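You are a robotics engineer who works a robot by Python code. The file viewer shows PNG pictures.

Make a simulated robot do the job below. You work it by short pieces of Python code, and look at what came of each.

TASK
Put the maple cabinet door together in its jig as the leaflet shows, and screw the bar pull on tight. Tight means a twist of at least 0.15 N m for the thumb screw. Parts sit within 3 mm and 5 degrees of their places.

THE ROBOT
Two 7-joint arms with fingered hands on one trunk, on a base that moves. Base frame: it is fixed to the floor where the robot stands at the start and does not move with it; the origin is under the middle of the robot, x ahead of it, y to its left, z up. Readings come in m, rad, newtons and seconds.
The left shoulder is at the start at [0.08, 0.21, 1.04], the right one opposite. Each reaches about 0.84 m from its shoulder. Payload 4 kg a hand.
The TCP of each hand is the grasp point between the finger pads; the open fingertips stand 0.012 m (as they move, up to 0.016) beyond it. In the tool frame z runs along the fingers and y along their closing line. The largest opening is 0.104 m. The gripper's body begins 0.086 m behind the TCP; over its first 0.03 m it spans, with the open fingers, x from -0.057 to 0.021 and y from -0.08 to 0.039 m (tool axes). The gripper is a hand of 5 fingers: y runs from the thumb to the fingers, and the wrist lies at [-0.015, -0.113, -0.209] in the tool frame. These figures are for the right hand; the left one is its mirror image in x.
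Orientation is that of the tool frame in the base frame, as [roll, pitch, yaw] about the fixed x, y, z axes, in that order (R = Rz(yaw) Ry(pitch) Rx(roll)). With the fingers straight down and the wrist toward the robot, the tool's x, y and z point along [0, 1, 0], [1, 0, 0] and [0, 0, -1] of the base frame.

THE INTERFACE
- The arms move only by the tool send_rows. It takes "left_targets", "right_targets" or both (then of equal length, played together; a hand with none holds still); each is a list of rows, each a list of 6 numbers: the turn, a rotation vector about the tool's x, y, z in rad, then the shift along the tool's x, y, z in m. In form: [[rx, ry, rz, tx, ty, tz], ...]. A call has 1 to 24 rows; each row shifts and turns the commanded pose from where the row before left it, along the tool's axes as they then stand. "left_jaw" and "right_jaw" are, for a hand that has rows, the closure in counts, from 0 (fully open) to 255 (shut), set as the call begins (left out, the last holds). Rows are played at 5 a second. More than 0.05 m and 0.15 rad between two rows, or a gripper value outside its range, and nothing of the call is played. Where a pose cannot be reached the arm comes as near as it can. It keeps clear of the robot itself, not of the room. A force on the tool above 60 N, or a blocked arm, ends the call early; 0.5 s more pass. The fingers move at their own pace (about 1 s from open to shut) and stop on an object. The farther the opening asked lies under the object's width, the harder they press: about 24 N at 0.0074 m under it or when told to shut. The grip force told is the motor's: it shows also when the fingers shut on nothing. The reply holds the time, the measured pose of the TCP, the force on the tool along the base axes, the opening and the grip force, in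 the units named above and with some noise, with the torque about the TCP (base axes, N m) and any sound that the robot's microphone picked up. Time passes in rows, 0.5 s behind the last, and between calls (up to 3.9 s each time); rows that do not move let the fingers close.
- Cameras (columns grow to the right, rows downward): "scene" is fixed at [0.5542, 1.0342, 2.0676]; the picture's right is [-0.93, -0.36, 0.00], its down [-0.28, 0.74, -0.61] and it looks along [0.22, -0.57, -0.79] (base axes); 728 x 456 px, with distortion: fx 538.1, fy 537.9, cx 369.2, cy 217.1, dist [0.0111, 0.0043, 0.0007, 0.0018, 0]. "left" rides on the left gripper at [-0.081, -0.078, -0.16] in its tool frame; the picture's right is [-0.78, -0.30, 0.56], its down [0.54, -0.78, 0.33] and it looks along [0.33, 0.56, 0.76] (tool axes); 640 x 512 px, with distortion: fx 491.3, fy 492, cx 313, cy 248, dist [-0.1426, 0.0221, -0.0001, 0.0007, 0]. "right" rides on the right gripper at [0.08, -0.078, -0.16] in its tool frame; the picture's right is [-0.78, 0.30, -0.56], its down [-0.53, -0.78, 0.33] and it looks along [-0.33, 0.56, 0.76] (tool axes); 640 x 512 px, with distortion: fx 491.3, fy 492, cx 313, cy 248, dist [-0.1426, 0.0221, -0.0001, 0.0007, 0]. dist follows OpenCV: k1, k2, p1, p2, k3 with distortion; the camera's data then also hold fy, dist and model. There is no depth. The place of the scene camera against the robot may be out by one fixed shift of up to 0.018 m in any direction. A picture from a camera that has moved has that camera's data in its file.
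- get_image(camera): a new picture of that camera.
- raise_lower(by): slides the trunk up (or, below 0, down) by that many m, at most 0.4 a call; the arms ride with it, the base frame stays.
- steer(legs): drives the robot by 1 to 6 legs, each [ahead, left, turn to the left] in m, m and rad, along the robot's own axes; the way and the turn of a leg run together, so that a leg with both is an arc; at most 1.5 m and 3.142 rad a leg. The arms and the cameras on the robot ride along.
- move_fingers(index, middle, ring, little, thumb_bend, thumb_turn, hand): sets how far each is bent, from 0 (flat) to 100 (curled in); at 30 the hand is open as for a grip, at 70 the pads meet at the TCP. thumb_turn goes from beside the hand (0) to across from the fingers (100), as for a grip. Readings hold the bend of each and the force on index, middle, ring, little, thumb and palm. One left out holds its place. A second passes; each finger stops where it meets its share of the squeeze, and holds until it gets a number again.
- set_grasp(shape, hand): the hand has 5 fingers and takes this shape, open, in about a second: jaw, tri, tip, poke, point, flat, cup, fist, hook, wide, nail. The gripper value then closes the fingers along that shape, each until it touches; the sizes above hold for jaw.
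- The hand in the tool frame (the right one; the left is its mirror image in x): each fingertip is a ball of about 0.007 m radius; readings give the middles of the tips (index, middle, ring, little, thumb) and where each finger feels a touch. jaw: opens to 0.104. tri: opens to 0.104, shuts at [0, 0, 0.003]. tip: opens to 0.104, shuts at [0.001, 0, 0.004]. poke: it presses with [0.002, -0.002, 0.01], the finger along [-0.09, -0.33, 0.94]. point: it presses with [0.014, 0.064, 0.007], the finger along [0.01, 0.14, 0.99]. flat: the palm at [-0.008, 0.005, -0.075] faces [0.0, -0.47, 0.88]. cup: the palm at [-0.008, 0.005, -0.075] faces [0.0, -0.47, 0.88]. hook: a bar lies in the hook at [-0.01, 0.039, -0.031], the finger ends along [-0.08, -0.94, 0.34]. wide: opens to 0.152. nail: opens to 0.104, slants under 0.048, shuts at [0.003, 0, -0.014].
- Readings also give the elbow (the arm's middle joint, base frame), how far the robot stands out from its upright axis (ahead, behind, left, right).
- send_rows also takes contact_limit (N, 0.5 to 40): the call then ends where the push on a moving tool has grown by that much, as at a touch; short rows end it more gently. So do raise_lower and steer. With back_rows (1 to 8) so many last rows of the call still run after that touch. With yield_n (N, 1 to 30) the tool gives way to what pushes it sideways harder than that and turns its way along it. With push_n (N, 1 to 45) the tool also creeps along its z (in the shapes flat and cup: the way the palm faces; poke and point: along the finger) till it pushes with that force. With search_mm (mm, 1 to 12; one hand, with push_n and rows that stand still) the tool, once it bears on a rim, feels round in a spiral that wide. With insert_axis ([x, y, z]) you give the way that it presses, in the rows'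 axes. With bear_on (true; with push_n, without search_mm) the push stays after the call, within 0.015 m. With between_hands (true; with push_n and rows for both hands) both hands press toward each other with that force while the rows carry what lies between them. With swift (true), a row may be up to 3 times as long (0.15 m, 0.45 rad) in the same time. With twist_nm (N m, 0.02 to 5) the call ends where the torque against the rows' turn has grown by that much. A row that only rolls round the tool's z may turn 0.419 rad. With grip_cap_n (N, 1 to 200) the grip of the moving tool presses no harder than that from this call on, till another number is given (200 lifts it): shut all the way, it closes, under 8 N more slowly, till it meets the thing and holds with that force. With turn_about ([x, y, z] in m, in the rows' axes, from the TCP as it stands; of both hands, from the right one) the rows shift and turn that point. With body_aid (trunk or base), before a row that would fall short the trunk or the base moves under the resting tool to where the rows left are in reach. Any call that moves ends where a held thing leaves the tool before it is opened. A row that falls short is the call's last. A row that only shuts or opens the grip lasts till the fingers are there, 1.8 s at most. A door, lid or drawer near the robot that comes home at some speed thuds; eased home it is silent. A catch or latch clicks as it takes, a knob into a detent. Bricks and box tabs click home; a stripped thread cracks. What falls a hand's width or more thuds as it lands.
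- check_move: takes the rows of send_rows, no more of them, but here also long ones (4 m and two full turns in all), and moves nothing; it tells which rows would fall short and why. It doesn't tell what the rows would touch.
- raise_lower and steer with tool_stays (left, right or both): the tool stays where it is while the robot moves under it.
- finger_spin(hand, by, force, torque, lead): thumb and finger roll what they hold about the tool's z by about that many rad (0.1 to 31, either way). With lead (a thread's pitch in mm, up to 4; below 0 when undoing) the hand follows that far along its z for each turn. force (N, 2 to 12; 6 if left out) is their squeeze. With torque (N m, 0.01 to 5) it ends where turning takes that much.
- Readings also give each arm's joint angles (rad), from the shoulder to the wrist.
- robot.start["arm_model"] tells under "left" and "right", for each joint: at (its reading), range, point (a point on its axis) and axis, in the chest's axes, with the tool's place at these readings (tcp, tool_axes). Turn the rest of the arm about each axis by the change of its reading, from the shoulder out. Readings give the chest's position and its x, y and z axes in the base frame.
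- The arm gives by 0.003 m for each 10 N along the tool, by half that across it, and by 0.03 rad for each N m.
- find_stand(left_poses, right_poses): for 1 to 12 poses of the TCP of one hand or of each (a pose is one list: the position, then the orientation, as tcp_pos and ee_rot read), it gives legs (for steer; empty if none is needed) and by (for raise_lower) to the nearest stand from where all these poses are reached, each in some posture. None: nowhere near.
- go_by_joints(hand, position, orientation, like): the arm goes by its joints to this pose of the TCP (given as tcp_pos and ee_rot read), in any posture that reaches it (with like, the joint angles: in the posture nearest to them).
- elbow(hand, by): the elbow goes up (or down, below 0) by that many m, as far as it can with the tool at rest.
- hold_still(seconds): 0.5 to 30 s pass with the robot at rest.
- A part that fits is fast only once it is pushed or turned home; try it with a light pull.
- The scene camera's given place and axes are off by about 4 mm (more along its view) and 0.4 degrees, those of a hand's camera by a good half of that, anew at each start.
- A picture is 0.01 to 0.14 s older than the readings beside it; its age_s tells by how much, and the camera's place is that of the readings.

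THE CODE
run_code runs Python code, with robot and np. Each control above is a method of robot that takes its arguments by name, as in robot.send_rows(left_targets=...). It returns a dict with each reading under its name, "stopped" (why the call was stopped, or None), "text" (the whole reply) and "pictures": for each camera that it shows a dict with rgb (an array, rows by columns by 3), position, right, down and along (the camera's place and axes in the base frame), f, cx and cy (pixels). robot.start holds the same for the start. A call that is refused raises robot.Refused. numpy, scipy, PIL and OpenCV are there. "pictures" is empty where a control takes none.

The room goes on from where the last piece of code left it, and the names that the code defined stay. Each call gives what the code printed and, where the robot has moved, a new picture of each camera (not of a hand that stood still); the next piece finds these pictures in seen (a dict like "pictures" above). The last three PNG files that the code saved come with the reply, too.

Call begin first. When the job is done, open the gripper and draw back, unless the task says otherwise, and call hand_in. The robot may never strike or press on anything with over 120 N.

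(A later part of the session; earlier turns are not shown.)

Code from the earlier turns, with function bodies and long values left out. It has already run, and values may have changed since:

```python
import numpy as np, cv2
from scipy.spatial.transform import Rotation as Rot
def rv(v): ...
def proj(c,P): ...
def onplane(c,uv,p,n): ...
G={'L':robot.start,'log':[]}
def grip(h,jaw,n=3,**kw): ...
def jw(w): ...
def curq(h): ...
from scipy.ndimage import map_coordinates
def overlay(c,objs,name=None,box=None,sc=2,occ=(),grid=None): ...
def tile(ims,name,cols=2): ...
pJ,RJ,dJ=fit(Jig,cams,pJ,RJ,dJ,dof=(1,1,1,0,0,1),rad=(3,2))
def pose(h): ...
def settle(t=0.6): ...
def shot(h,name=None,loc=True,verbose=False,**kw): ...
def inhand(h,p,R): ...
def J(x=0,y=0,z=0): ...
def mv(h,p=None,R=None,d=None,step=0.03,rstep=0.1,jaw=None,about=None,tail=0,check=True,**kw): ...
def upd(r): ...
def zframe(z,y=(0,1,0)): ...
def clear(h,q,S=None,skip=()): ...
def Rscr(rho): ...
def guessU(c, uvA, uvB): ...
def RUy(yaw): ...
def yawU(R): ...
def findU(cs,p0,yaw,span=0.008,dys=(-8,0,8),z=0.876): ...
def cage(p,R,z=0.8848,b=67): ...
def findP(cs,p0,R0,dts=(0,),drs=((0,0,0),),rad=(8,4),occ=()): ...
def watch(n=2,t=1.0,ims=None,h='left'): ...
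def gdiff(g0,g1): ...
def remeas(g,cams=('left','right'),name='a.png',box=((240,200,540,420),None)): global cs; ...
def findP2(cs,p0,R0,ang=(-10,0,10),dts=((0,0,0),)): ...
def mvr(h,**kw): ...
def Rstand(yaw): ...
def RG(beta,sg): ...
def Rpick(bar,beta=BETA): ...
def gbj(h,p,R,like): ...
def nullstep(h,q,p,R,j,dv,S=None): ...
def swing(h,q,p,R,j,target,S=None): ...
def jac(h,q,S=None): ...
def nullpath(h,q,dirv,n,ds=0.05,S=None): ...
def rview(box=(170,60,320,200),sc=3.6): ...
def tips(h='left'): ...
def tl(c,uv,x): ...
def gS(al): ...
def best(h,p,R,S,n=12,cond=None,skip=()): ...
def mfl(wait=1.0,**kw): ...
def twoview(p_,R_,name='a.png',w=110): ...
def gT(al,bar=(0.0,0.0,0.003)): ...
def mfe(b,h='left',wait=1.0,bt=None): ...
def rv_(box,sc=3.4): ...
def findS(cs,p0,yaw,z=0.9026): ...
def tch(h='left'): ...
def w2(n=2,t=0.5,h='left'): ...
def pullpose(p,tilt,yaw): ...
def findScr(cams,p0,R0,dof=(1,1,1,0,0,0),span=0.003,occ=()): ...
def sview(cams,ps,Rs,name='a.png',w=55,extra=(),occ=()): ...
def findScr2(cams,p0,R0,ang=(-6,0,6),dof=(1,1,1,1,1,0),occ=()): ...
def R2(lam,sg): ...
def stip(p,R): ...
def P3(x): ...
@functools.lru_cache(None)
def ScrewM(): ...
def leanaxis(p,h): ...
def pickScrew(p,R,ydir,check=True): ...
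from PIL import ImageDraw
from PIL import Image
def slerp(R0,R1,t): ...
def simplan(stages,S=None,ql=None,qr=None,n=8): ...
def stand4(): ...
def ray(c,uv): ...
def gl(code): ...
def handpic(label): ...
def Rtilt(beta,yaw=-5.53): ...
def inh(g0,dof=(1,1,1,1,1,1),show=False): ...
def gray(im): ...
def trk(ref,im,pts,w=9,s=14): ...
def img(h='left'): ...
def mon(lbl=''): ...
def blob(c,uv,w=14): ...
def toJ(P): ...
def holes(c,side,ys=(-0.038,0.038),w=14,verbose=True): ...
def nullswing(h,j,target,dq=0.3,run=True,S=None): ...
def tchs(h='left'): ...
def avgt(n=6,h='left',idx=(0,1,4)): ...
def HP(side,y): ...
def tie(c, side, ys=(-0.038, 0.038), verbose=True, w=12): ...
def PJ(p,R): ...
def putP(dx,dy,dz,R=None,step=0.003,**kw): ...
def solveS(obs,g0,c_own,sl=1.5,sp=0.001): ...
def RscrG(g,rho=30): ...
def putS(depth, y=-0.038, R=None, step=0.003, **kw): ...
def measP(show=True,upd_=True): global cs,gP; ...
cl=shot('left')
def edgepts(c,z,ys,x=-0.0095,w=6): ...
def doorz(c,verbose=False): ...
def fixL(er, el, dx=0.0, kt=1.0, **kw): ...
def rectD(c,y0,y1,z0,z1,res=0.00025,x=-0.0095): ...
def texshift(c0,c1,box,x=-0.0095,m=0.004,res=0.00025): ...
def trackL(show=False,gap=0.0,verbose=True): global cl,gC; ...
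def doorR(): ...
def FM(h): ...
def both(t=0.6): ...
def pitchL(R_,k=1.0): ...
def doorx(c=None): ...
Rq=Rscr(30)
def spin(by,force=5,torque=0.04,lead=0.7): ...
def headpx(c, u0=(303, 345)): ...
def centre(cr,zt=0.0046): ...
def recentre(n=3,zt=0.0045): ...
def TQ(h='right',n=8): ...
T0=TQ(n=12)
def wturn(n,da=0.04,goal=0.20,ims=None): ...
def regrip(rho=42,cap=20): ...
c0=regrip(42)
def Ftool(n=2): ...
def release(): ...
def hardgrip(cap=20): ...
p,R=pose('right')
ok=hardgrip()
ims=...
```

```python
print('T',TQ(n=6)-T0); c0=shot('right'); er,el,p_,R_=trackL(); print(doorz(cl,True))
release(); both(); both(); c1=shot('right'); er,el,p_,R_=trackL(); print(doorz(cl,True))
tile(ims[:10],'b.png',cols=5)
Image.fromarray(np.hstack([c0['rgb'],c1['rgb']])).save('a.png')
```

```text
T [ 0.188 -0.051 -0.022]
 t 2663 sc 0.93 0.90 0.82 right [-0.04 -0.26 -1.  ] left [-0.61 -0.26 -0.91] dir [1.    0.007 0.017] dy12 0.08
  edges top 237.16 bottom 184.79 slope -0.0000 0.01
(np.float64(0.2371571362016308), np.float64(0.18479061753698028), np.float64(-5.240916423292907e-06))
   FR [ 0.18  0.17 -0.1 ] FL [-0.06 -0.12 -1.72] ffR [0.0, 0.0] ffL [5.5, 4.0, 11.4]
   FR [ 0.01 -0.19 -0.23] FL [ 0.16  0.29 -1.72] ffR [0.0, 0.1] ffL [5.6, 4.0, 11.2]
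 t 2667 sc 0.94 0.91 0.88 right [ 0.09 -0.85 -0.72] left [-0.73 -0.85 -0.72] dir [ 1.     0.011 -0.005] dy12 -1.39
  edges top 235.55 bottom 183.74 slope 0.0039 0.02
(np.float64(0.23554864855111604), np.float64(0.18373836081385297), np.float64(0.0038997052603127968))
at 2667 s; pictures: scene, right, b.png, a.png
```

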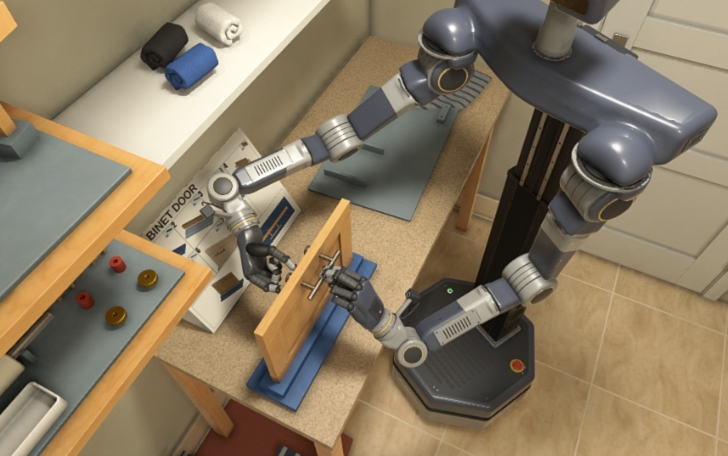

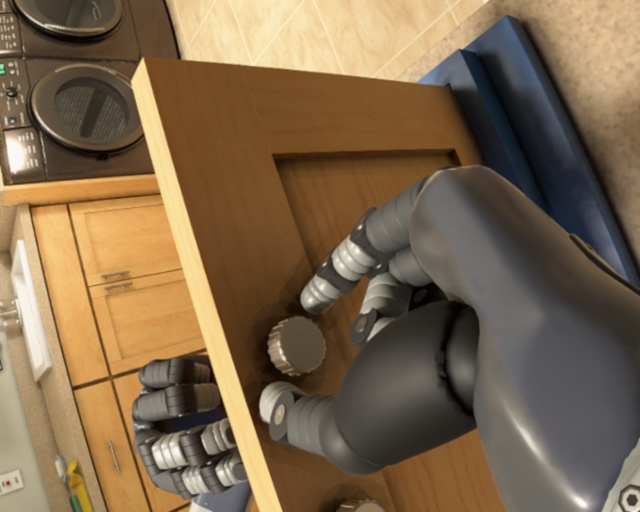

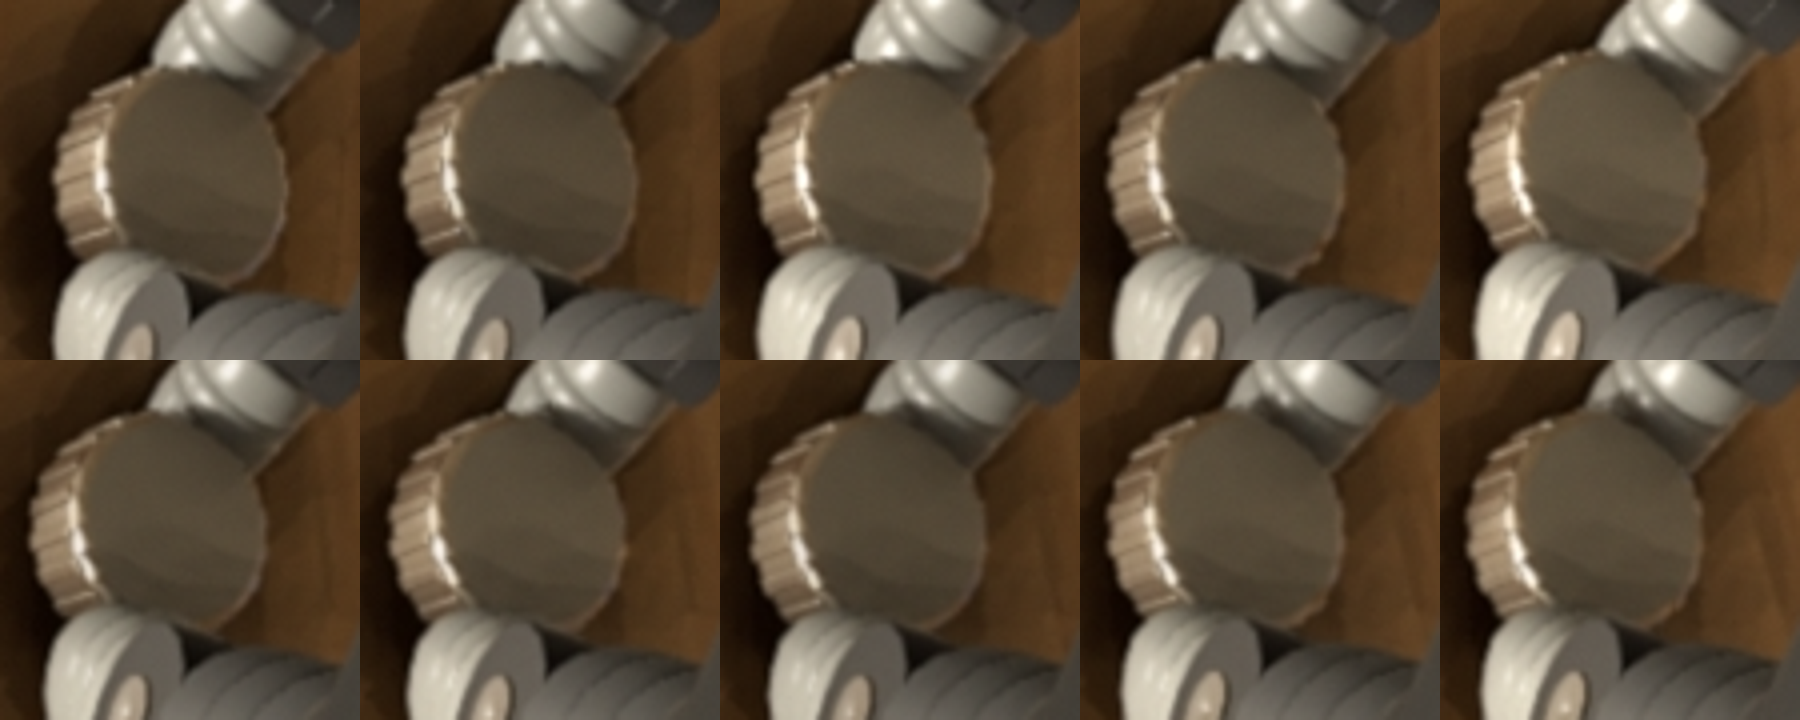

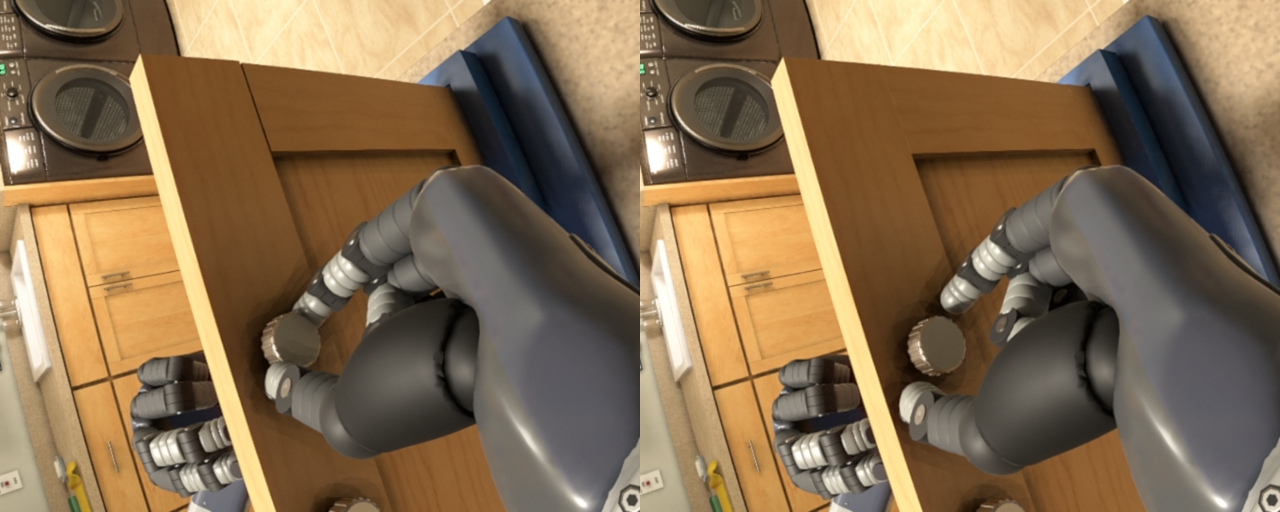

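```python
for i in range(4):
    if FM('left')[2]>0.6: break
    mv('left',d=(0,0,-0.0004),step=0.0004); both(1.0)
def wturn(n,da=0.04,goal=0.20,ims=None):
    ang=0; Ts=[]
    for i in range(n):
        p,R=pose('right'); F=FM('right'); d=RJ@np.clip(F*np.array([0.00008,0.00010,0.00010]),-0.0003,0.0003)*(np.linalg.norm(F)>1.2)
        mv('right',p=p+d,R=R@rv(np.array([0,0,da])),rstep=0.02); ang+=da
        T=TQ(n=4)-T0; L=G['L']; Ts.append(T[0])
        print('ang %.2f'%ang,'T',T,'F',FM('right'),'FL',FM('left'),'ff',[L['right_finger forces'][k] for k in (0,4)],'tipx',tips('right')[[0,4],0])
        if ims is not None: ims.append(overlay(shot('right'),[],box=(255,300,345,390),sc=4))
        if T[0]>goal or np.linalg.norm(FM('right'))>4.5 or L['right_finger forces'][0]<5: break
    return ang
p,R=pose('right'); mv('right',p=p,R=Rscr(15),rstep=0.05)
cr=recentre(4); ok=hardgrip(22); print(ok)
if ok:
    ims=[overlay(shot('right'),[],box=(255,300,345,390),sc=4)]
    ang=wturn(9,da=0.05,goal=0.23,ims=ims); tile(ims,'b.png',cols=5); print('T',TQ(n=6)-T0)
    release(); both(); er,el,p_,R_=trackL()
```

```text
FR [-0.29 -0.21  0.13] FL [-0.05 -0.15 -0.07] ffR [0.0, 0.0] ffL [6.1, 4.6, 10.5]
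   FR [ 0.09  0.12 -0.24] FL [-0.79  0.81  1.06] ffR [0.1, 0.0] ffL [6.5, 4.7, 10.3]
head in tool [ 1.33 -0.9  -0.  ]
head in tool [-0.42 -0.41 -0.  ]
head in tool [-0.18 -0.34  0.  ]
  grip F tool [1.9  0.33 0.28] tips [[0.7, 15.1, 3.8], [-0.5, -15.5, 2.9]]  [[-1.2, 11.1, 3.2], -, -, -, [-1.3, -11.4, 2.3]]
  grip F tool [-0.11  0.08  0.72] tips [[-0.8, 15.3, 4.7], [-0.4, -14.1, 3.3]]  [[1.3, 10.8, 4.4], -, -, -, [0.8, -11.3, 3.0]]
True
ang 0.05 T [ 0.057 -0.021 -0.035] F [-0.12  0.69 -0.04] FL [-0.47 -1.22  1.09] ff [22.3, 20.9] tipx [-0.8 -0.1]
ang 0.10 T [ 0.1   -0.005 -0.005] F [-0.56 -2.18  0.26] FL [0.22 1.16 0.76] ff [20.0, 22.3] tipx [-0.8 -0.7]
ang 0.15 T [ 0.122 -0.018 -0.03 ] F [ 0.78 -0.    0.16] FL [-0.96 -0.    1.34] ff [20.9, 20.4] tipx [-0.8 -0.7]
ang 0.20 T [ 0.176 -0.007 -0.043] F [0.53 1.9  0.05] FL [-1.42 -1.1   0.32] ff [22.3, 19.7] tipx [-0.8 -0.7]
ang 0.25 T [ 0.201 -0.002 -0.05 ] F [ 0.11  2.22 -0.26] FL [-0.37 -0.83  0.61] ff [22.1, 19.8] tipx [-0.8 -0.7]
ang 0.30 T [ 0.075 -0.055 -0.005] F [-0.19 -2.9   0.22] FL [-0.67  2.11  1.15] ff [19.6, 19.5] tipx [0.1 2.5]
ang 0.35 T [ 0.063 -0.038 -0.03 ] F [-0.62 -2.63  0.04] FL [-0.58  1.58  1.19] ff [20.5, 20.4] tipx [ 0.1 -0.1]
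ang 0.40 T [ 0.054 -0.022 -0.025] F [ 0.38 -0.72  0.  ] FL [-1.42  0.37  0.98] ff [20.8, 20.2] tipx [ 0.1 -0.6]
ang 0.45 T [ 0.115 -0.031 -0.035] F [-0.61  0.03 -1.46] FL [-0.72  0.18  2.15] ff [22.3, 20.4] tipx [ 0.1 -1.6]
T [ 0.129 -0.049 -0.027]
   FR [0.21 0.   0.08] FL [-0.63  0.27  0.63] ffR [0.0, 0.0] ffL [6.9, 4.5, 10.7]
 t 2726 sc 0.93 0.89 0.88 right [-0.88 -0.55 -1.06] left [-1.36 -0.55 -0.94] dir [1.    0.006 0.019] dy12 -1.09
at 2726 s; pictures: scene, right, b.png
```

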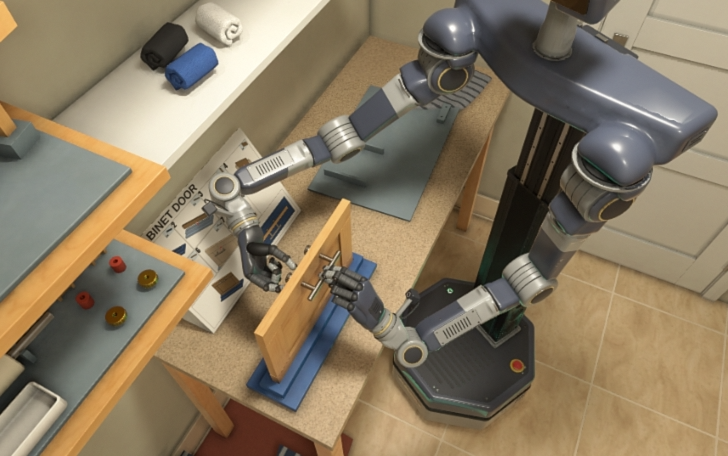

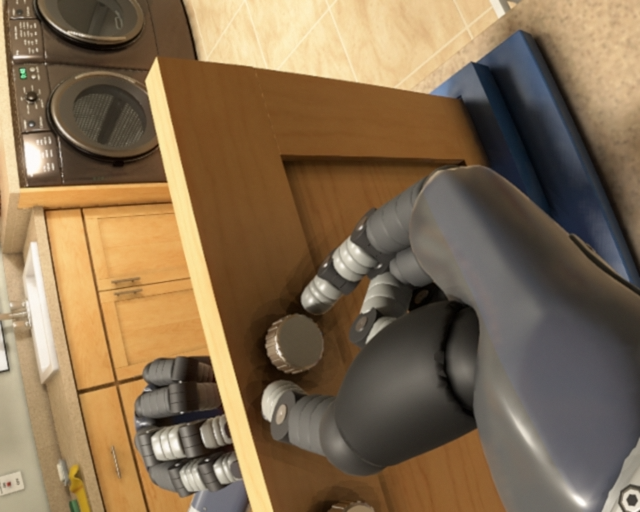

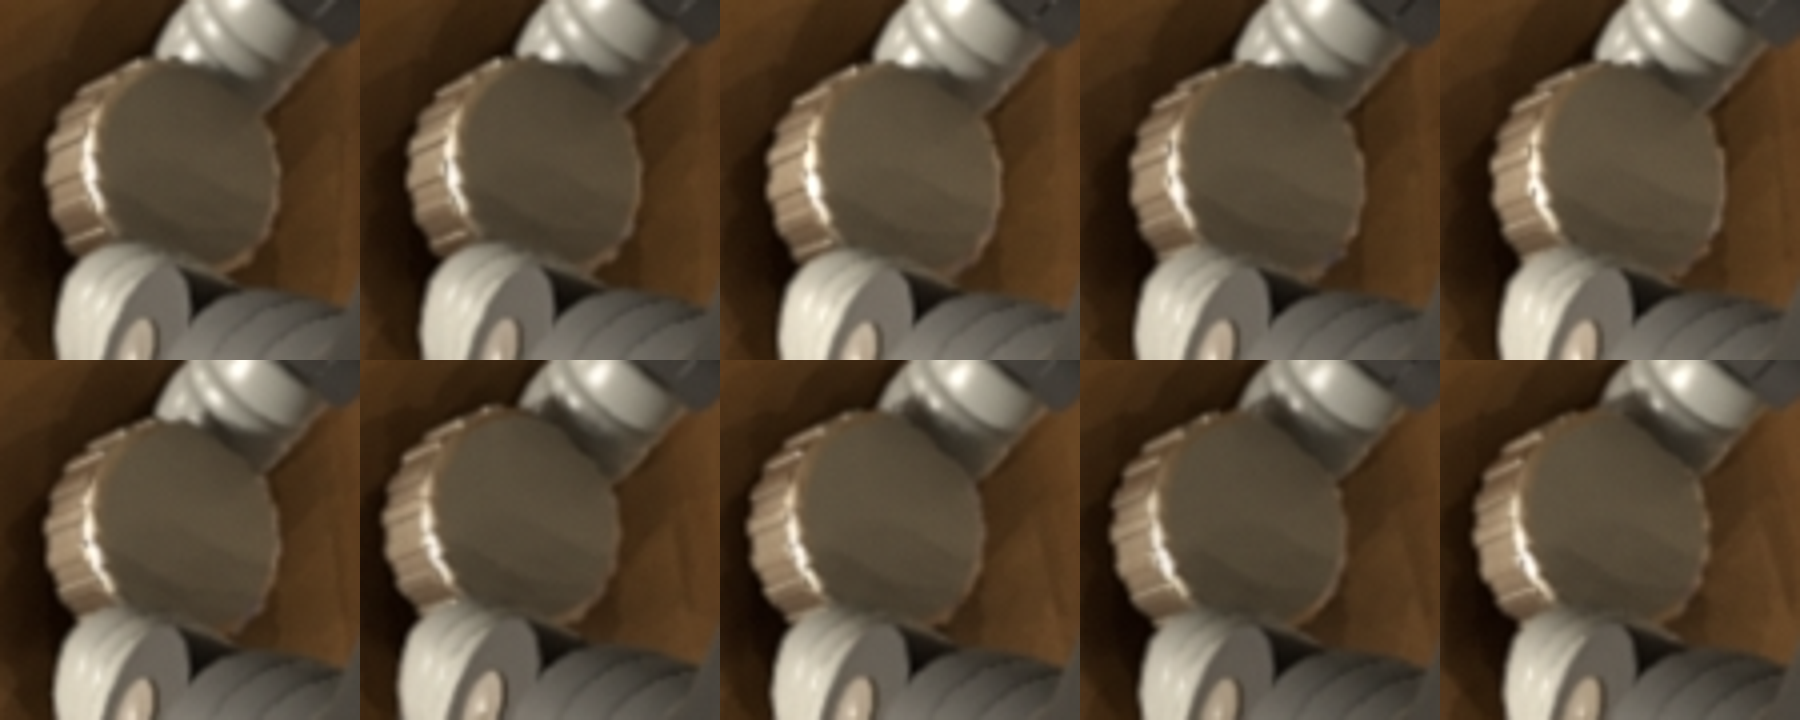

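```python
def ridges(c,ang=np.radians(np.arange(-20,75,0.5))):
    # intensity along the head's knurled side, by absolute angle about the door normal
    hp=headpx(c)[0]+np.array([0.7,1.2]); O=onplane(c,hp,c['tcp'][0],RJ[:,0]); g=cv2.cvtColor(c['rgb'],cv2.COLOR_RGB2GRAY).astype(float); out=0
    for s in (0.003,0.004,0.005,0.006,0.007):
        P=O-RJ[:,0]*s+0.011*(np.cos(ang)[:,None]*RJ[:,2]-np.sin(ang)[:,None]*RJ[:,1]); uv=proj(c,P)
        out=out+map_coordinates(g,[uv[:,1],uv[:,0]],order=3)
    v=np.log(out); v=v-cv2.GaussianBlur(v.reshape(1,-1),(0,0),20).ravel(); return v
def rshift(v0,v1,m=16):
    cc=[np.corrcoef(v0[m:-m],v1[m+k:len(v1)-m+k])[0,1] for k in range(-m,m+1)]; k=int(np.argmax(cc)); return (k-m)*0.5,round(cc[k],2)
def proof(goal=0.165,rho=20):
    p,R=pose('right'); mv('right',p=p,R=Rscr(rho),rstep=0.05); cA=recentre(4); vA=ridges(cA)
    ok=hardgrip(22)
    if not ok: return
    ang=wturn(10,da=0.03,goal=goal); print('held T',TQ(n=4)-T0)
    release(); p,R=pose('right'); mv('right',p=p,R=Rscr(rho),rstep=0.05); cB=recentre(4); vB=ridges(cB)
    print('hand turned deg %.1f'%np.degrees(ang),'ridge shift deg',rshift(vA,vB))
    A=overlay(cA,[],box=(260,305,340,385),sc=8); B=overlay(cB,[],box=(260,305,340,385),sc=8)
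    W=Image.new('RGB',(1280,840)); W.paste(A,(0,0)); W.paste(B,(640,0)); D=ImageDraw.Draw(W)
    for v,col in ((vA,'yellow'),(vB,'cyan')): D.line([(i*6.5,740-x*250) for i,x in enumerate(v)],fill=col,width=2)
    W.save('a.png'); return cA,cB
out=proof()
```

```text
head in tool [ 1.68  0.41 -0.  ]
head in tool [0.57 1.04 0.  ]
head in tool [ 0.19  0.39 -0.  ]
head in tool [-0.36  0.32 -0.  ]
  grip F tool [-0.82 -1.6   1.16] tips [[-0.5, 13.9, 3.8], [0.8, -16.2, 2.3]]  [[1.1, 11.2, 4.0], -, -, -, [1.2, -10.9, 2.2]]
ang 0.03 T [ 0.021 -0.042 -0.037] F [-1.83  0.71  0.01] FL [0.77 0.   1.22] ff [20.6, 18.8] tipx [0.  0.8]
ang 0.06 T [ 0.052 -0.024 -0.047] F [-1.77  0.43 -0.14] FL [1.47 0.42 1.26] ff [20.1, 19.1] tipx [0.  0.8]
ang 0.09 T [ 0.085 -0.029 -0.05 ] F [-0.31  0.83  0.14] FL [ 0.05 -0.16  1.22] ff [20.3, 18.7] tipx [-0.1  0.8]
ang 0.12 T [ 0.101 -0.012 -0.023] F [-0.84 -0.96  0.18] FL [0.69 1.76 1.03] ff [19.7, 20.3] tipx [0.9 0.8]
ang 0.15 T [ 0.124 -0.012 -0.02 ] F [-2.07 -1.2   0.22] FL [1.23 1.74 1.5 ] ff [19.3, 19.5] tipx [0.9 0.8]
ang 0.18 T [ 0.15   0.003 -0.037] F [-2.16  0.09 -0.41] FL [0.92 0.77 0.34] ff [20.0, 18.9] tipx [0.9 0.8]
ang 0.21 T [ 0.201 -0.01  -0.018] F [-1.34 -0.91  0.  ] FL [1.08 0.83 0.36] ff [19.9, 20.1] tipx [0.9 1.1]
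held T [ 0.201 -0.012 -0.033]
head in tool [-0.39  0.14 -0.  ]
head in tool [0.37 0.4  0.  ]
head in tool [ 0.16 -0.38  0.  ]
head in tool [-0.39  0.32 -0.  ]
hand turned deg 12.0 ridge shift deg (-2.0, np.float64(0.99))
at 2769 s; pictures: scene, right, a.png
```

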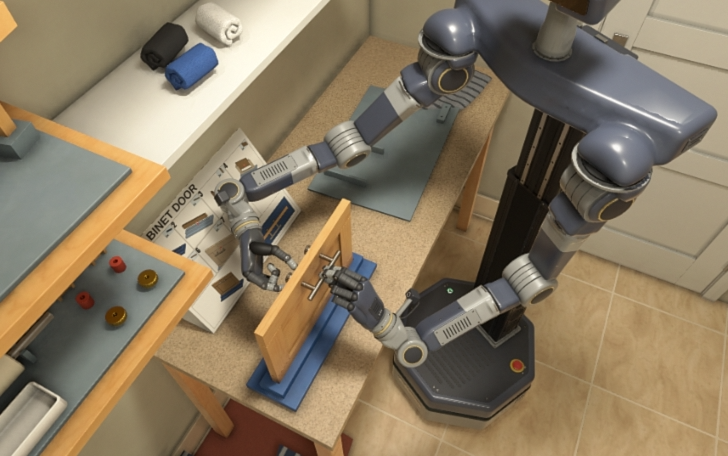

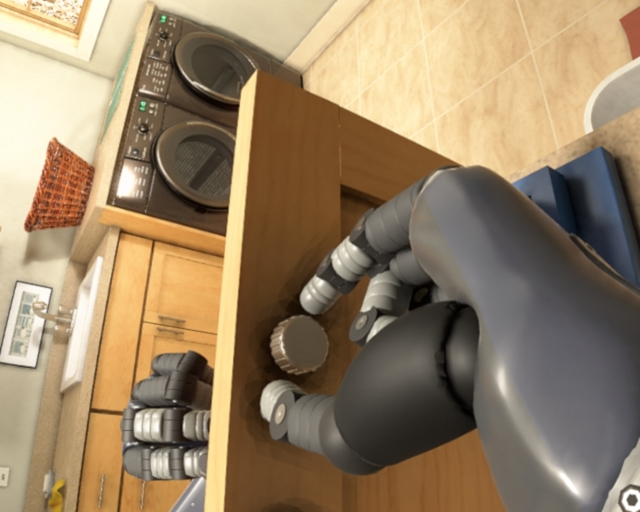

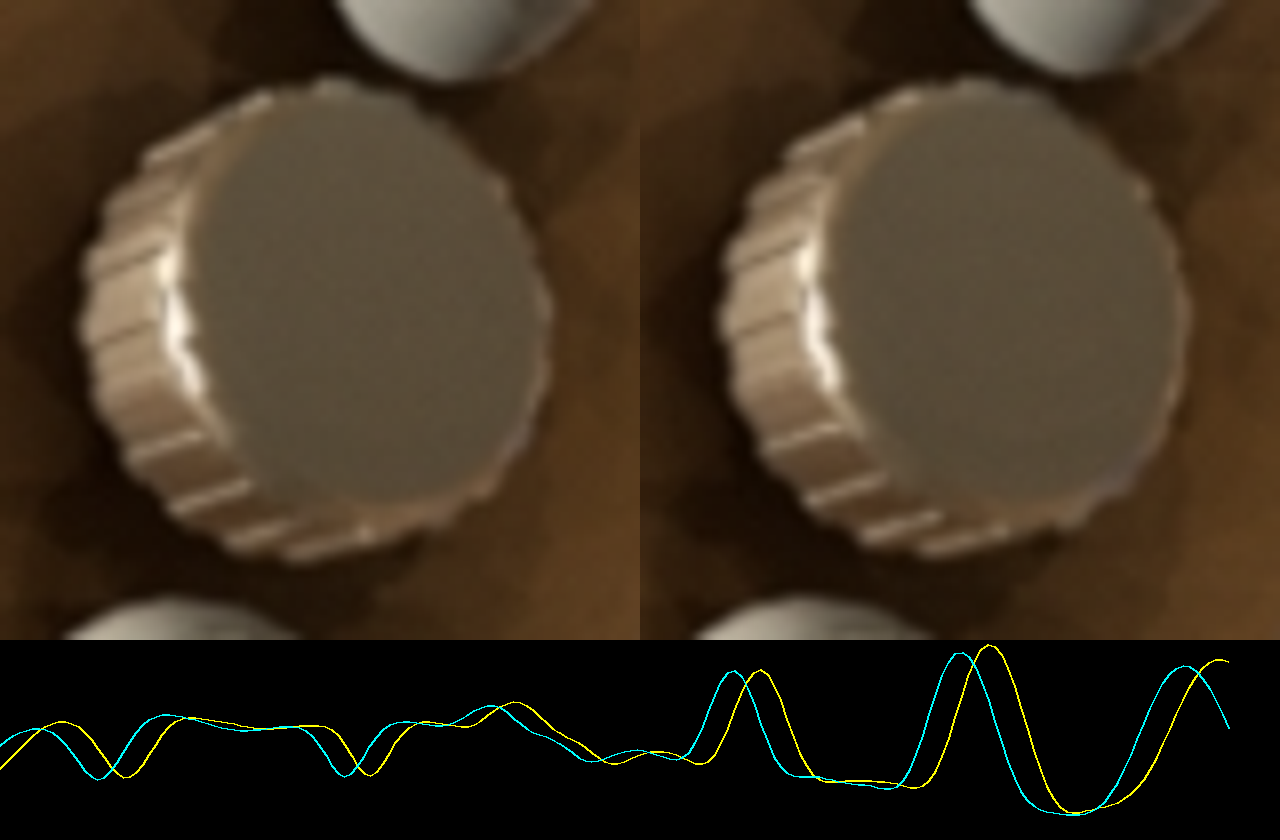

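```python
grip('right',jw(0.034),3); mv('right',d=RJ[:,0]*0.020,step=0.003)
mvr('right',p=J(0.045,-0.037,0.2102),R=Rscr(15),step=0.008,rstep=0.03); print(curq('right').round(2),clear('right',curq('right')))
mv('right',p=J(0.034,-0.037,0.2102),step=0.003); settle()
cr=shot('right'); ph=J(0.0106+0.0101,-0.0372,0.2104); Rsc=zframe(-RJ[:,0],Rq[:,1]); p2,R2_=findScr([cr],ph,Rsc,dof=(1,1,0,0,0,0),span=0.002)[:2]; print((toJ(p2)*1000).round(1),inhand('right',p2,R2_)[0])
overlay(cr,[(ScrewM(),p2,R2_)],name='b.png',box=(215,290,355,420),sc=6)
mv('right',p=p2+RJ[:,0]*0.0048,step=0.002); grip('right',jw(0.030),3); cr=recentre(4); print((toJ(pose('right')[0])*1000).round(1)); both()
overlay(cr,[],name='a.png',box=(235,290,355,410),sc=6)
```

```text
[ 0.57  0.71 -0.48  0.92  1.72 -1.65  0.2 ] (0.034, 'leaf', 12)
screw score 0.69 [0.9017 0.4784 1.1118] [-0.995  0.096  0.   ]
[ 20.7 -35.2 206.4] [-0.0034  0.0022  0.0129]
head in tool [ 4.4  -5.52 -0.  ]
head in tool [ 1.52 -0.84  0.  ]
head in tool [-0.91 -0.6  -0.  ]
head in tool [0.17 0.27 0.  ]
[ 25.7 -39.5 211.1]
   FR [ 0.22  0.   -0.06] FL [-0.14  0.47  0.36] ffR [0.0, 0.1] ffL [6.3, 4.8, 11.0]
at 2784 s; pictures: scene, right, b.png, a.png
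```

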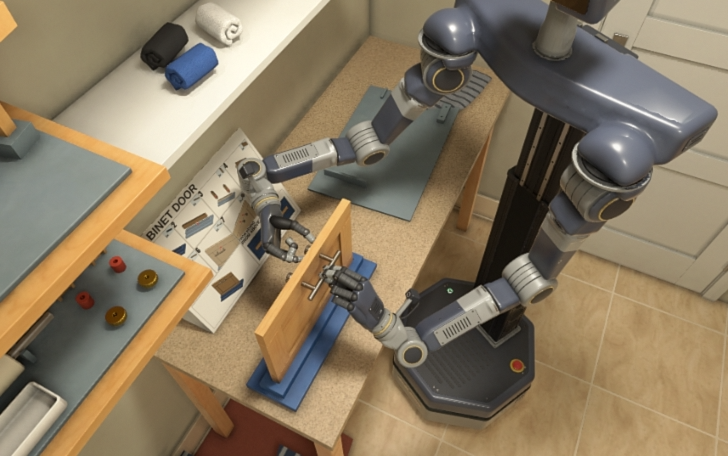

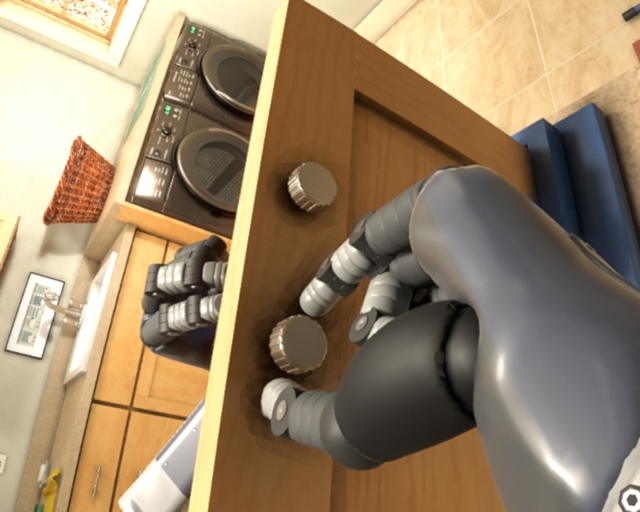

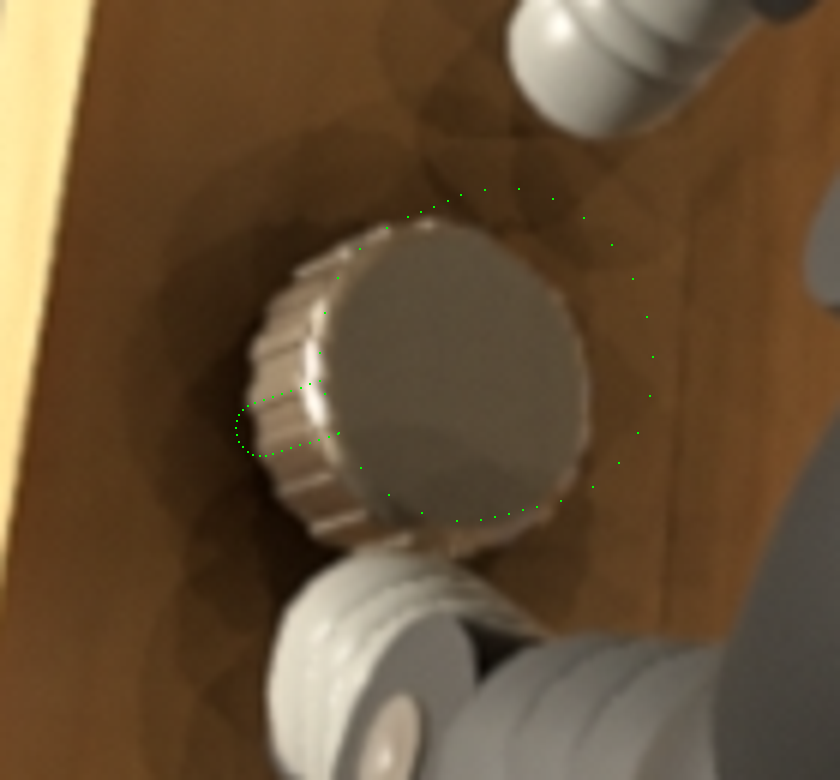

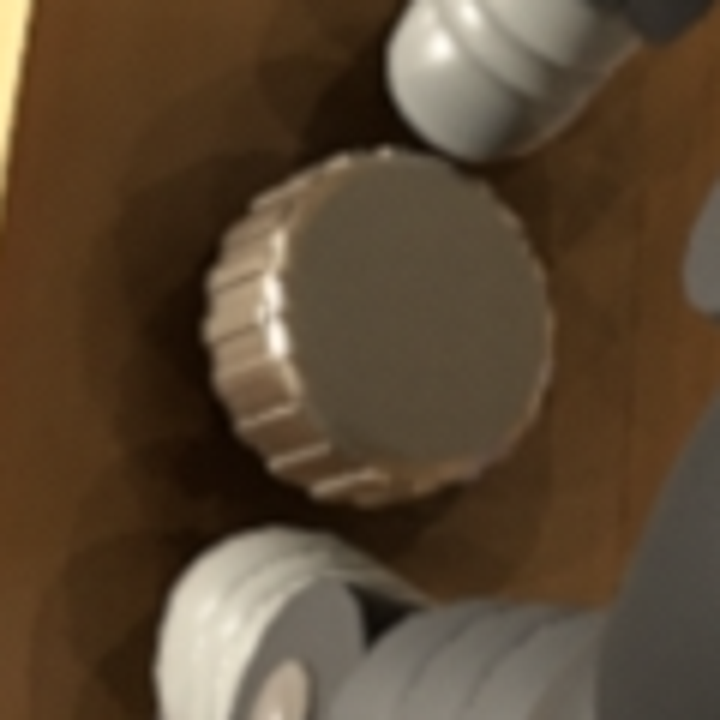

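```python
mv('right',d=-RJ[:,0]*0.001,step=0.001); cr=recentre(3); T0=TQ(n=10); print('zero',T0)
ok=hardgrip(20); print(ok)
if ok:
    ims=[overlay(shot('right'),[],box=(255,300,345,390),sc=4)]
    ang=wturn(9,da=0.06,goal=0.195,ims=ims); tile(ims,'b.png',cols=5)
    release(); both(); er,el,p_,R_=trackL()
```

```text
head in tool [0.19 1.53 0.  ]
head in tool [-0.69 -0.06  0.  ]
head in tool [ 0.48 -0.23  0.  ]
zero [0.004 0.001 0.002]
  grip F tool [0.36 0.92 0.57] tips [[1.1, 14.3, 4.5], [0.8, -15.4, 2.3]]  [[1.4, 11.0, 3.8], -, -, -, [0.4, -11.1, 3.1]]
True
ang 0.06 T [ 0.027 -0.008 -0.042] F [0.45 0.39 0.2 ] FL [-1.12 -0.48 -0.49] ff [19.8, 19.1] tipx [2.  0.8]
ang 0.12 T [ 0.078 -0.013 -0.012] F [-0.32 -1.43 -0.4 ] FL [-0.12  0.88  1.04] ff [18.9, 19.8] tipx [2.  0.2]
ang 0.18 T [ 0.064 -0.027 -0.017] F [-0.55 -2.43  0.45] FL [0.05 0.96 1.47] ff [18.8, 19.7] tipx [2.  0.2]
ang 0.24 T [ 0.066 -0.045 -0.022] F [-0.85 -0.94  0.09] FL [-0.19  1.06  1.74] ff [19.7, 18.6] tipx [2.  0.2]
ang 0.30 T [ 0.081 -0.028 -0.03 ] F [-0.38 -0.67 -0.02] FL [-0.35 -0.16  1.18] ff [19.6, 19.1] tipx [2.  0.2]
ang 0.36 T [ 0.076 -0.023 -0.062] F [ 0.14  0.87 -0.08] FL [-1.4  -0.92  0.24] ff [20.9, 18.3] tipx [2.  0.5]
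ang 0.42 T [ 0.088 -0.04  -0.037] F [-1.31  0.8  -0.11] FL [ 0.8  -0.9   0.86] ff [21.1, 17.6] tipx [2.  0.5]
ang 0.48 T [ 0.077 -0.061 -0.037] F [-1.88  0.84  0.38] FL [ 1.49 -0.93  0.57] ff [21.2, 17.8] tipx [2.  0.5]
ang 0.54 T [ 0.089 -0.055 -0.057] F [-0.4  -0.21  0.11] FL [-0.57 -0.06  0.48] ff [20.7, 18.8] tipx [2.  1.5]
   FR [-0.34  0.38  0.14] FL [-0.3   0.02  0.84] ffR [0.1, 0.0] ffL [5.9, 5.4, 10.7]
 t 2830 sc 0.93 0.88 0.87 right [-0.93 -0.58 -0.99] left [-1.32 -0.59 -0.8 ] dir [1.    0.005 0.021] dy12 -1.42
at 2830 s; pictures: scene, right, b.png
```

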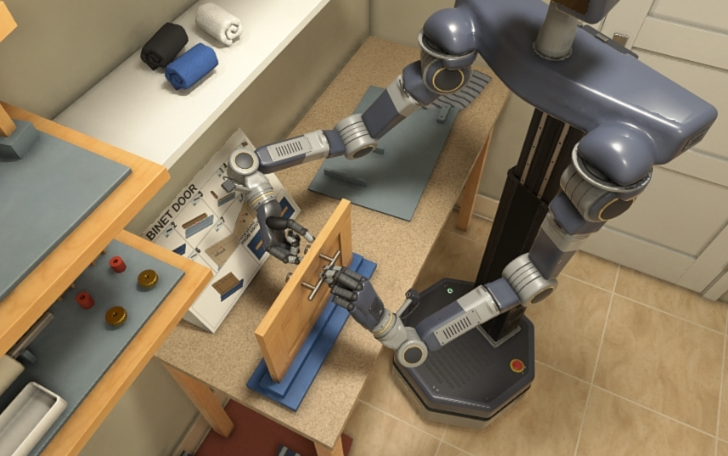

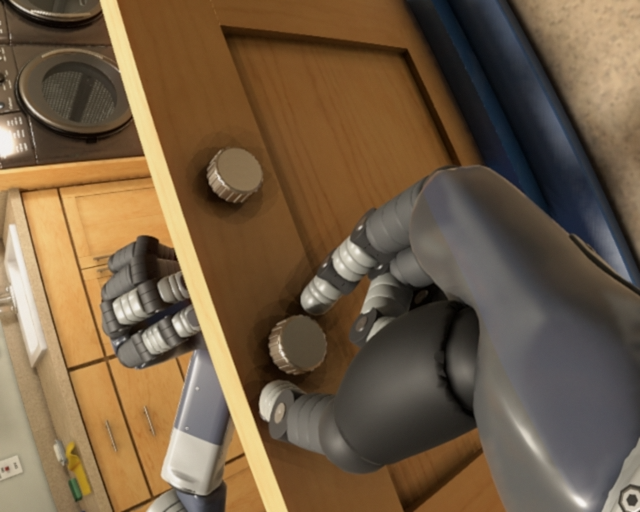

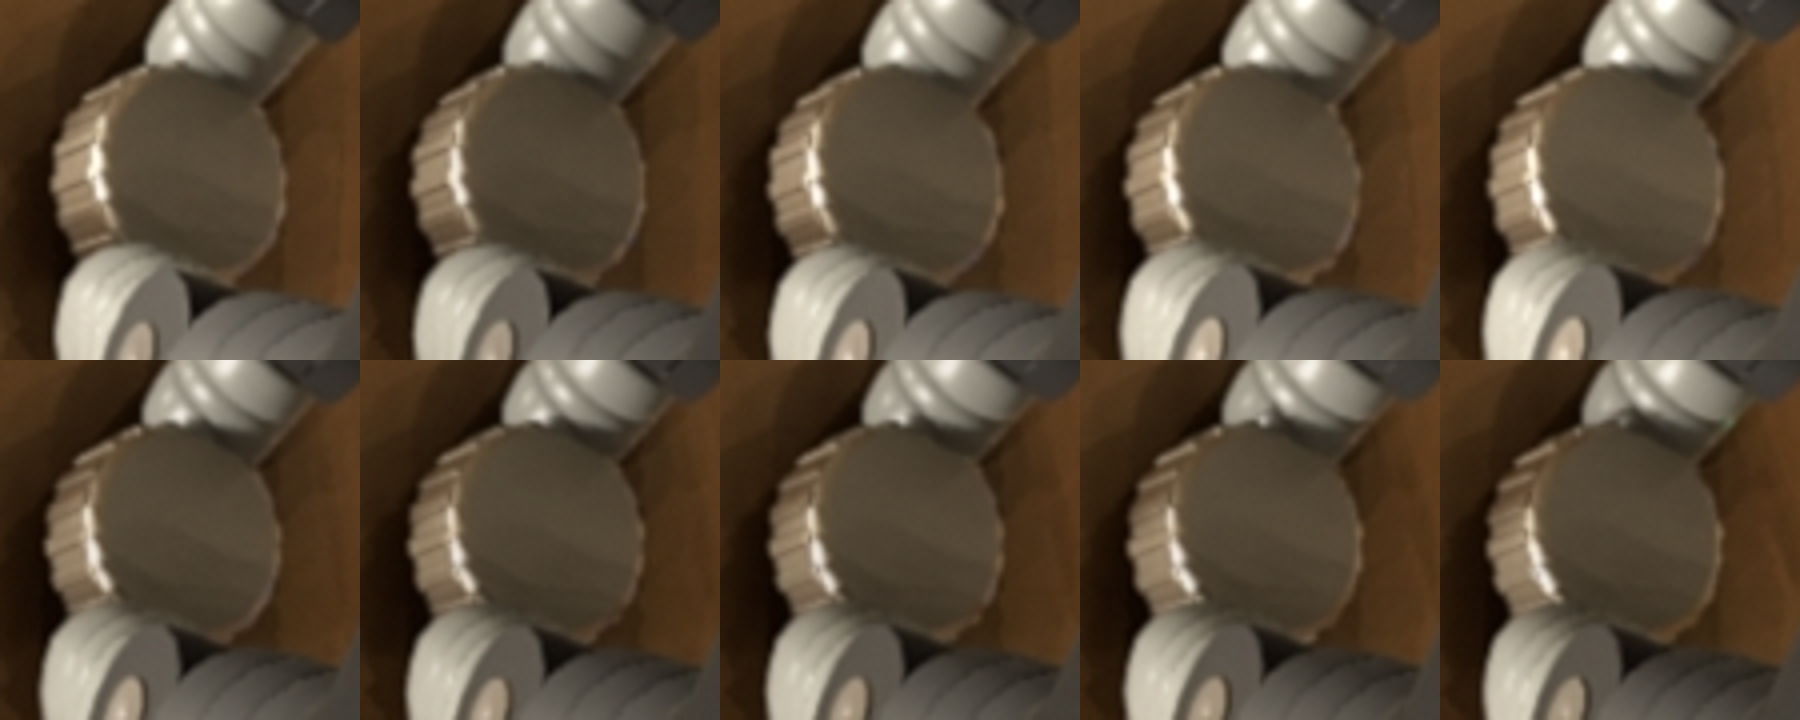

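```python
def wturn(n,da=0.04,goal=0.20,ims=None):
    ang=0; Ts=[]
    for i in range(n):
        p,R=pose('right'); F=FM('right'); d=RJ@np.clip(F*np.array([0.00008,0.00010,0.00010]),-0.0003,0.0003)*(np.linalg.norm(F)>1.2)
        mv('right',p=p+d,R=R@rv(np.array([0,0,da])),rstep=0.02); ang+=da
        T=TQ(n=4)-T0; L=G['L']; Ts.append(T[0])
        print('ang %.2f'%ang,'T',T,'F',FM('right'),'FL',FM('left'),'ff',[L['right_finger forces'][k] for k in (0,4)],'tipx',tips('right')[[0,4],0])
        if ims is not None: ims.append(overlay(shot('right'),[],box=(255,300,345,390),sc=4))
        if T[0]>goal or np.linalg.norm(FM('right'))>4.5 or L['right_finger forces'][0]<5: break
    G['Ts']=Ts; return ang
for k in range(3):
    p,R=pose('right'); mv('right',p=p,R=Rscr(15),rstep=0.05); cr=recentre(4)
    if not hardgrip(22): break
    ang=wturn(9,da=0.06,goal=0.195); release(); both()
    if max(G['Ts'])>0.195: break
er,el,p_,R_=trackL()
```

```text
head in tool [ 0.39  0.4  -0.  ]
head in tool [ 0.18  0.34 -0.  ]
  grip F tool [-0.29  0.01  0.62] tips [[1.2, 14.9, 4.0], [1.1, -15.0, 2.6]]  [[1.1, 10.8, 4.4], -, -, -, [0.0, -9.8, 2.3]]
ang 0.06 T [ 0.032 -0.005 -0.027] F [-0.73 -0.01  0.15] FL [0.06 0.34 0.62] ff [20.6, 19.7] tipx [-0.1  0. ]
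ang 0.12 T [0.111 0.003 0.008] F [-0.47 -1.16 -0.04] FL [0.43 1.17 0.75] ff [20.0, 20.5] tipx [-0.1 -1.2]
ang 0.18 T [ 0.104 -0.001 -0.014] F [-0.78 -1.78  0.08] FL [0.7  1.32 0.63] ff [19.8, 20.8] tipx [-0.1  0.3]
ang 0.24 T [ 0.113 -0.015 -0.01 ] F [-0.25 -1.45  0.07] FL [-0.16  0.83  0.19] ff [20.8, 20.3] tipx [-0.1  0.4]
ang 0.30 T [ 0.116 -0.017 -0.037] F [-0.41  1.34  0.49] FL [-0.   -0.9   0.77] ff [22.7, 20.2] tipx [-0.1  0.4]
ang 0.36 T [ 0.117 -0.004 -0.034] F [0.31 0.17 0.17] FL [-0.92 -0.4   0.35] ff [22.5, 21.5] tipx [-0.1  0.4]
ang 0.42 T [ 0.139  0.003 -0.032] F [-0.43  1.02 -0.03] FL [ 0.15 -0.62  0.86] ff [22.4, 20.0] tipx [-0.1  1. ]
ang 0.48 T [ 0.125 -0.009 -0.014] F [-0.34 -0.94 -0.18] FL [-0.34 -0.01  0.5 ] ff [21.2, 20.9] tipx [0.2 0.2]
ang 0.54 T [ 0.148 -0.014 -0.004] F [-0.88 -0.28 -0.15] FL [0.35 0.09 1.24] ff [21.6, 20.9] tipx [0.  0.2]
   FR [ 0.25 -0.07  0.14] FL [-0.59 -0.35  0.91] ffR [0.0, 0.1] ffL [5.9, 4.9, 10.1]
head in tool [ 0.08 -0.26  0.  ]
  grip F tool [0.76 1.59 1.06] tips [[-0.2, 14.6, 4.1], [-0.3, -14.8, 2.8]]  [[-0.3, 11.4, 4.5], -, -, -, [0.3, -11.1, 2.7]]
ang 0.06 T [ 0.012 -0.014 -0.03 ] F [-1.94  1.93 -0.19] FL [ 1.14 -1.27  1.34] ff [22.5, 20.6] tipx [ 1.5 -0.7]
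ang 0.12 T [ 0.09   0.011 -0.04 ] F [-2.    2.65 -0.15] FL [ 1.3  -1.6   1.29] ff [22.9, 20.4] tipx [ 1.5 -0.2]
ang 0.18 T [ 0.146  0.003 -0.024] F [-0.78  0.68  0.15] FL [ 0.36 -0.77  1.1 ] ff [22.2, 21.6] tipx [ 0.5 -0.8]
ang 0.24 T [ 0.134  0.005 -0.012] F [-1.91 -1.1  -0.2 ] FL [ 1.72 -0.16  1.95] ff [21.3, 21.8] tipx [-0.2  0. ]
ang 0.30 T [ 0.167 -0.002 -0.017] F [-1.48 -0.7   0.19] FL [1.03 0.48 0.7 ] ff [21.9, 21.3] tipx [ 0.5 -0.2]
ang 0.36 T [ 0.165 -0.007 -0.044] F [-1.08  1.46  0.1 ] FL [-0.09 -0.53  1.14] ff [22.9, 20.5] tipx [ 0.5 -0.2]
ang 0.42 T [ 0.162 -0.003 -0.017] F [-0.74 -0.51  0.03] FL [-0.07  0.65  1.61] ff [21.4, 21.6] tipx [ 0.  -0.5]
ang 0.48 T [ 0.176  0.006 -0.002] F [-0.8  -0.99  1.41] FL [0.39 0.82 1.87] ff [20.9, 22.7] tipx [ 0.  -0.5]
ang 0.54 T [ 0.17   0.016 -0.03 ] F [-0.95 -1.49  0.6 ] FL [-0.03  1.2   1.46] ff [21.2, 22.8] tipx [0.  0.2]
   FR [-0.1  -0.38 -0.43] FL [-0.63  0.9   1.36] ffR [0.0, 0.0] ffL [7.1, 4.5, 10.2]
head in tool [ 0.16 -0.66  0.  ]
head in tool [-0.14 -1.11 -0.  ]
head in tool [-0.31 -0.01 -0.  ]
  grip F tool [ 0.19 -0.31 -1.31] tips [[1.6, 15.6, 3.2], [-0.2, -15.7, 2.2]]  [[2.6, 11.3, 3.9], -, -, -, [-0.1, -9.5, 2.0]]
ang 0.06 T [ 0.02  -0.014 -0.017] F [ 1.63 -0.26  0.11] FL [-2.12  0.61  0.  ] ff [19.9, 20.0] tipx [3.1 1.1]
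ang 0.12 T [ 0.14   0.015 -0.01 ] F [1.48 1.3  0.97] FL [-1.33 -0.52  0.36] ff [21.1, 19.9] tipx [1.4 1.1]
ang 0.18 T [ 0.17   0.013 -0.017] F [1.65 1.25 0.4 ] FL [-2.35 -1.22  0.61] ff [21.4, 20.6] tipx [ 1.4 -0.5]
ang 0.24 T [ 0.19  -0.007 -0.019] F [1.35 0.84 1.31] FL [-1.89 -0.93  1.2 ] ff [21.3, 21.0] tipx [ 1.4 -0.5]
ang 0.30 T [ 0.197 -0.004 -0.024] F [ 0.92  1.6  -0.18] FL [-1.62 -1.34  0.59] ff [22.5, 20.5] tipx [ 1.4 -0.5]
   FR [-0.05 -0.08 -0.14] FL [-0.55 -0.4   0.72] ffR [0.0, 0.0] ffL [7.1, 4.3, 10.6]
 t 2944 sc 0.93 0.89 0.88 right [-0.98 -0.69 -1.06] left [-1.26 -0.69 -0.85] dir [1.    0.004 0.018] dy12 -1.66
at 2943 s; pictures: scene, right
```

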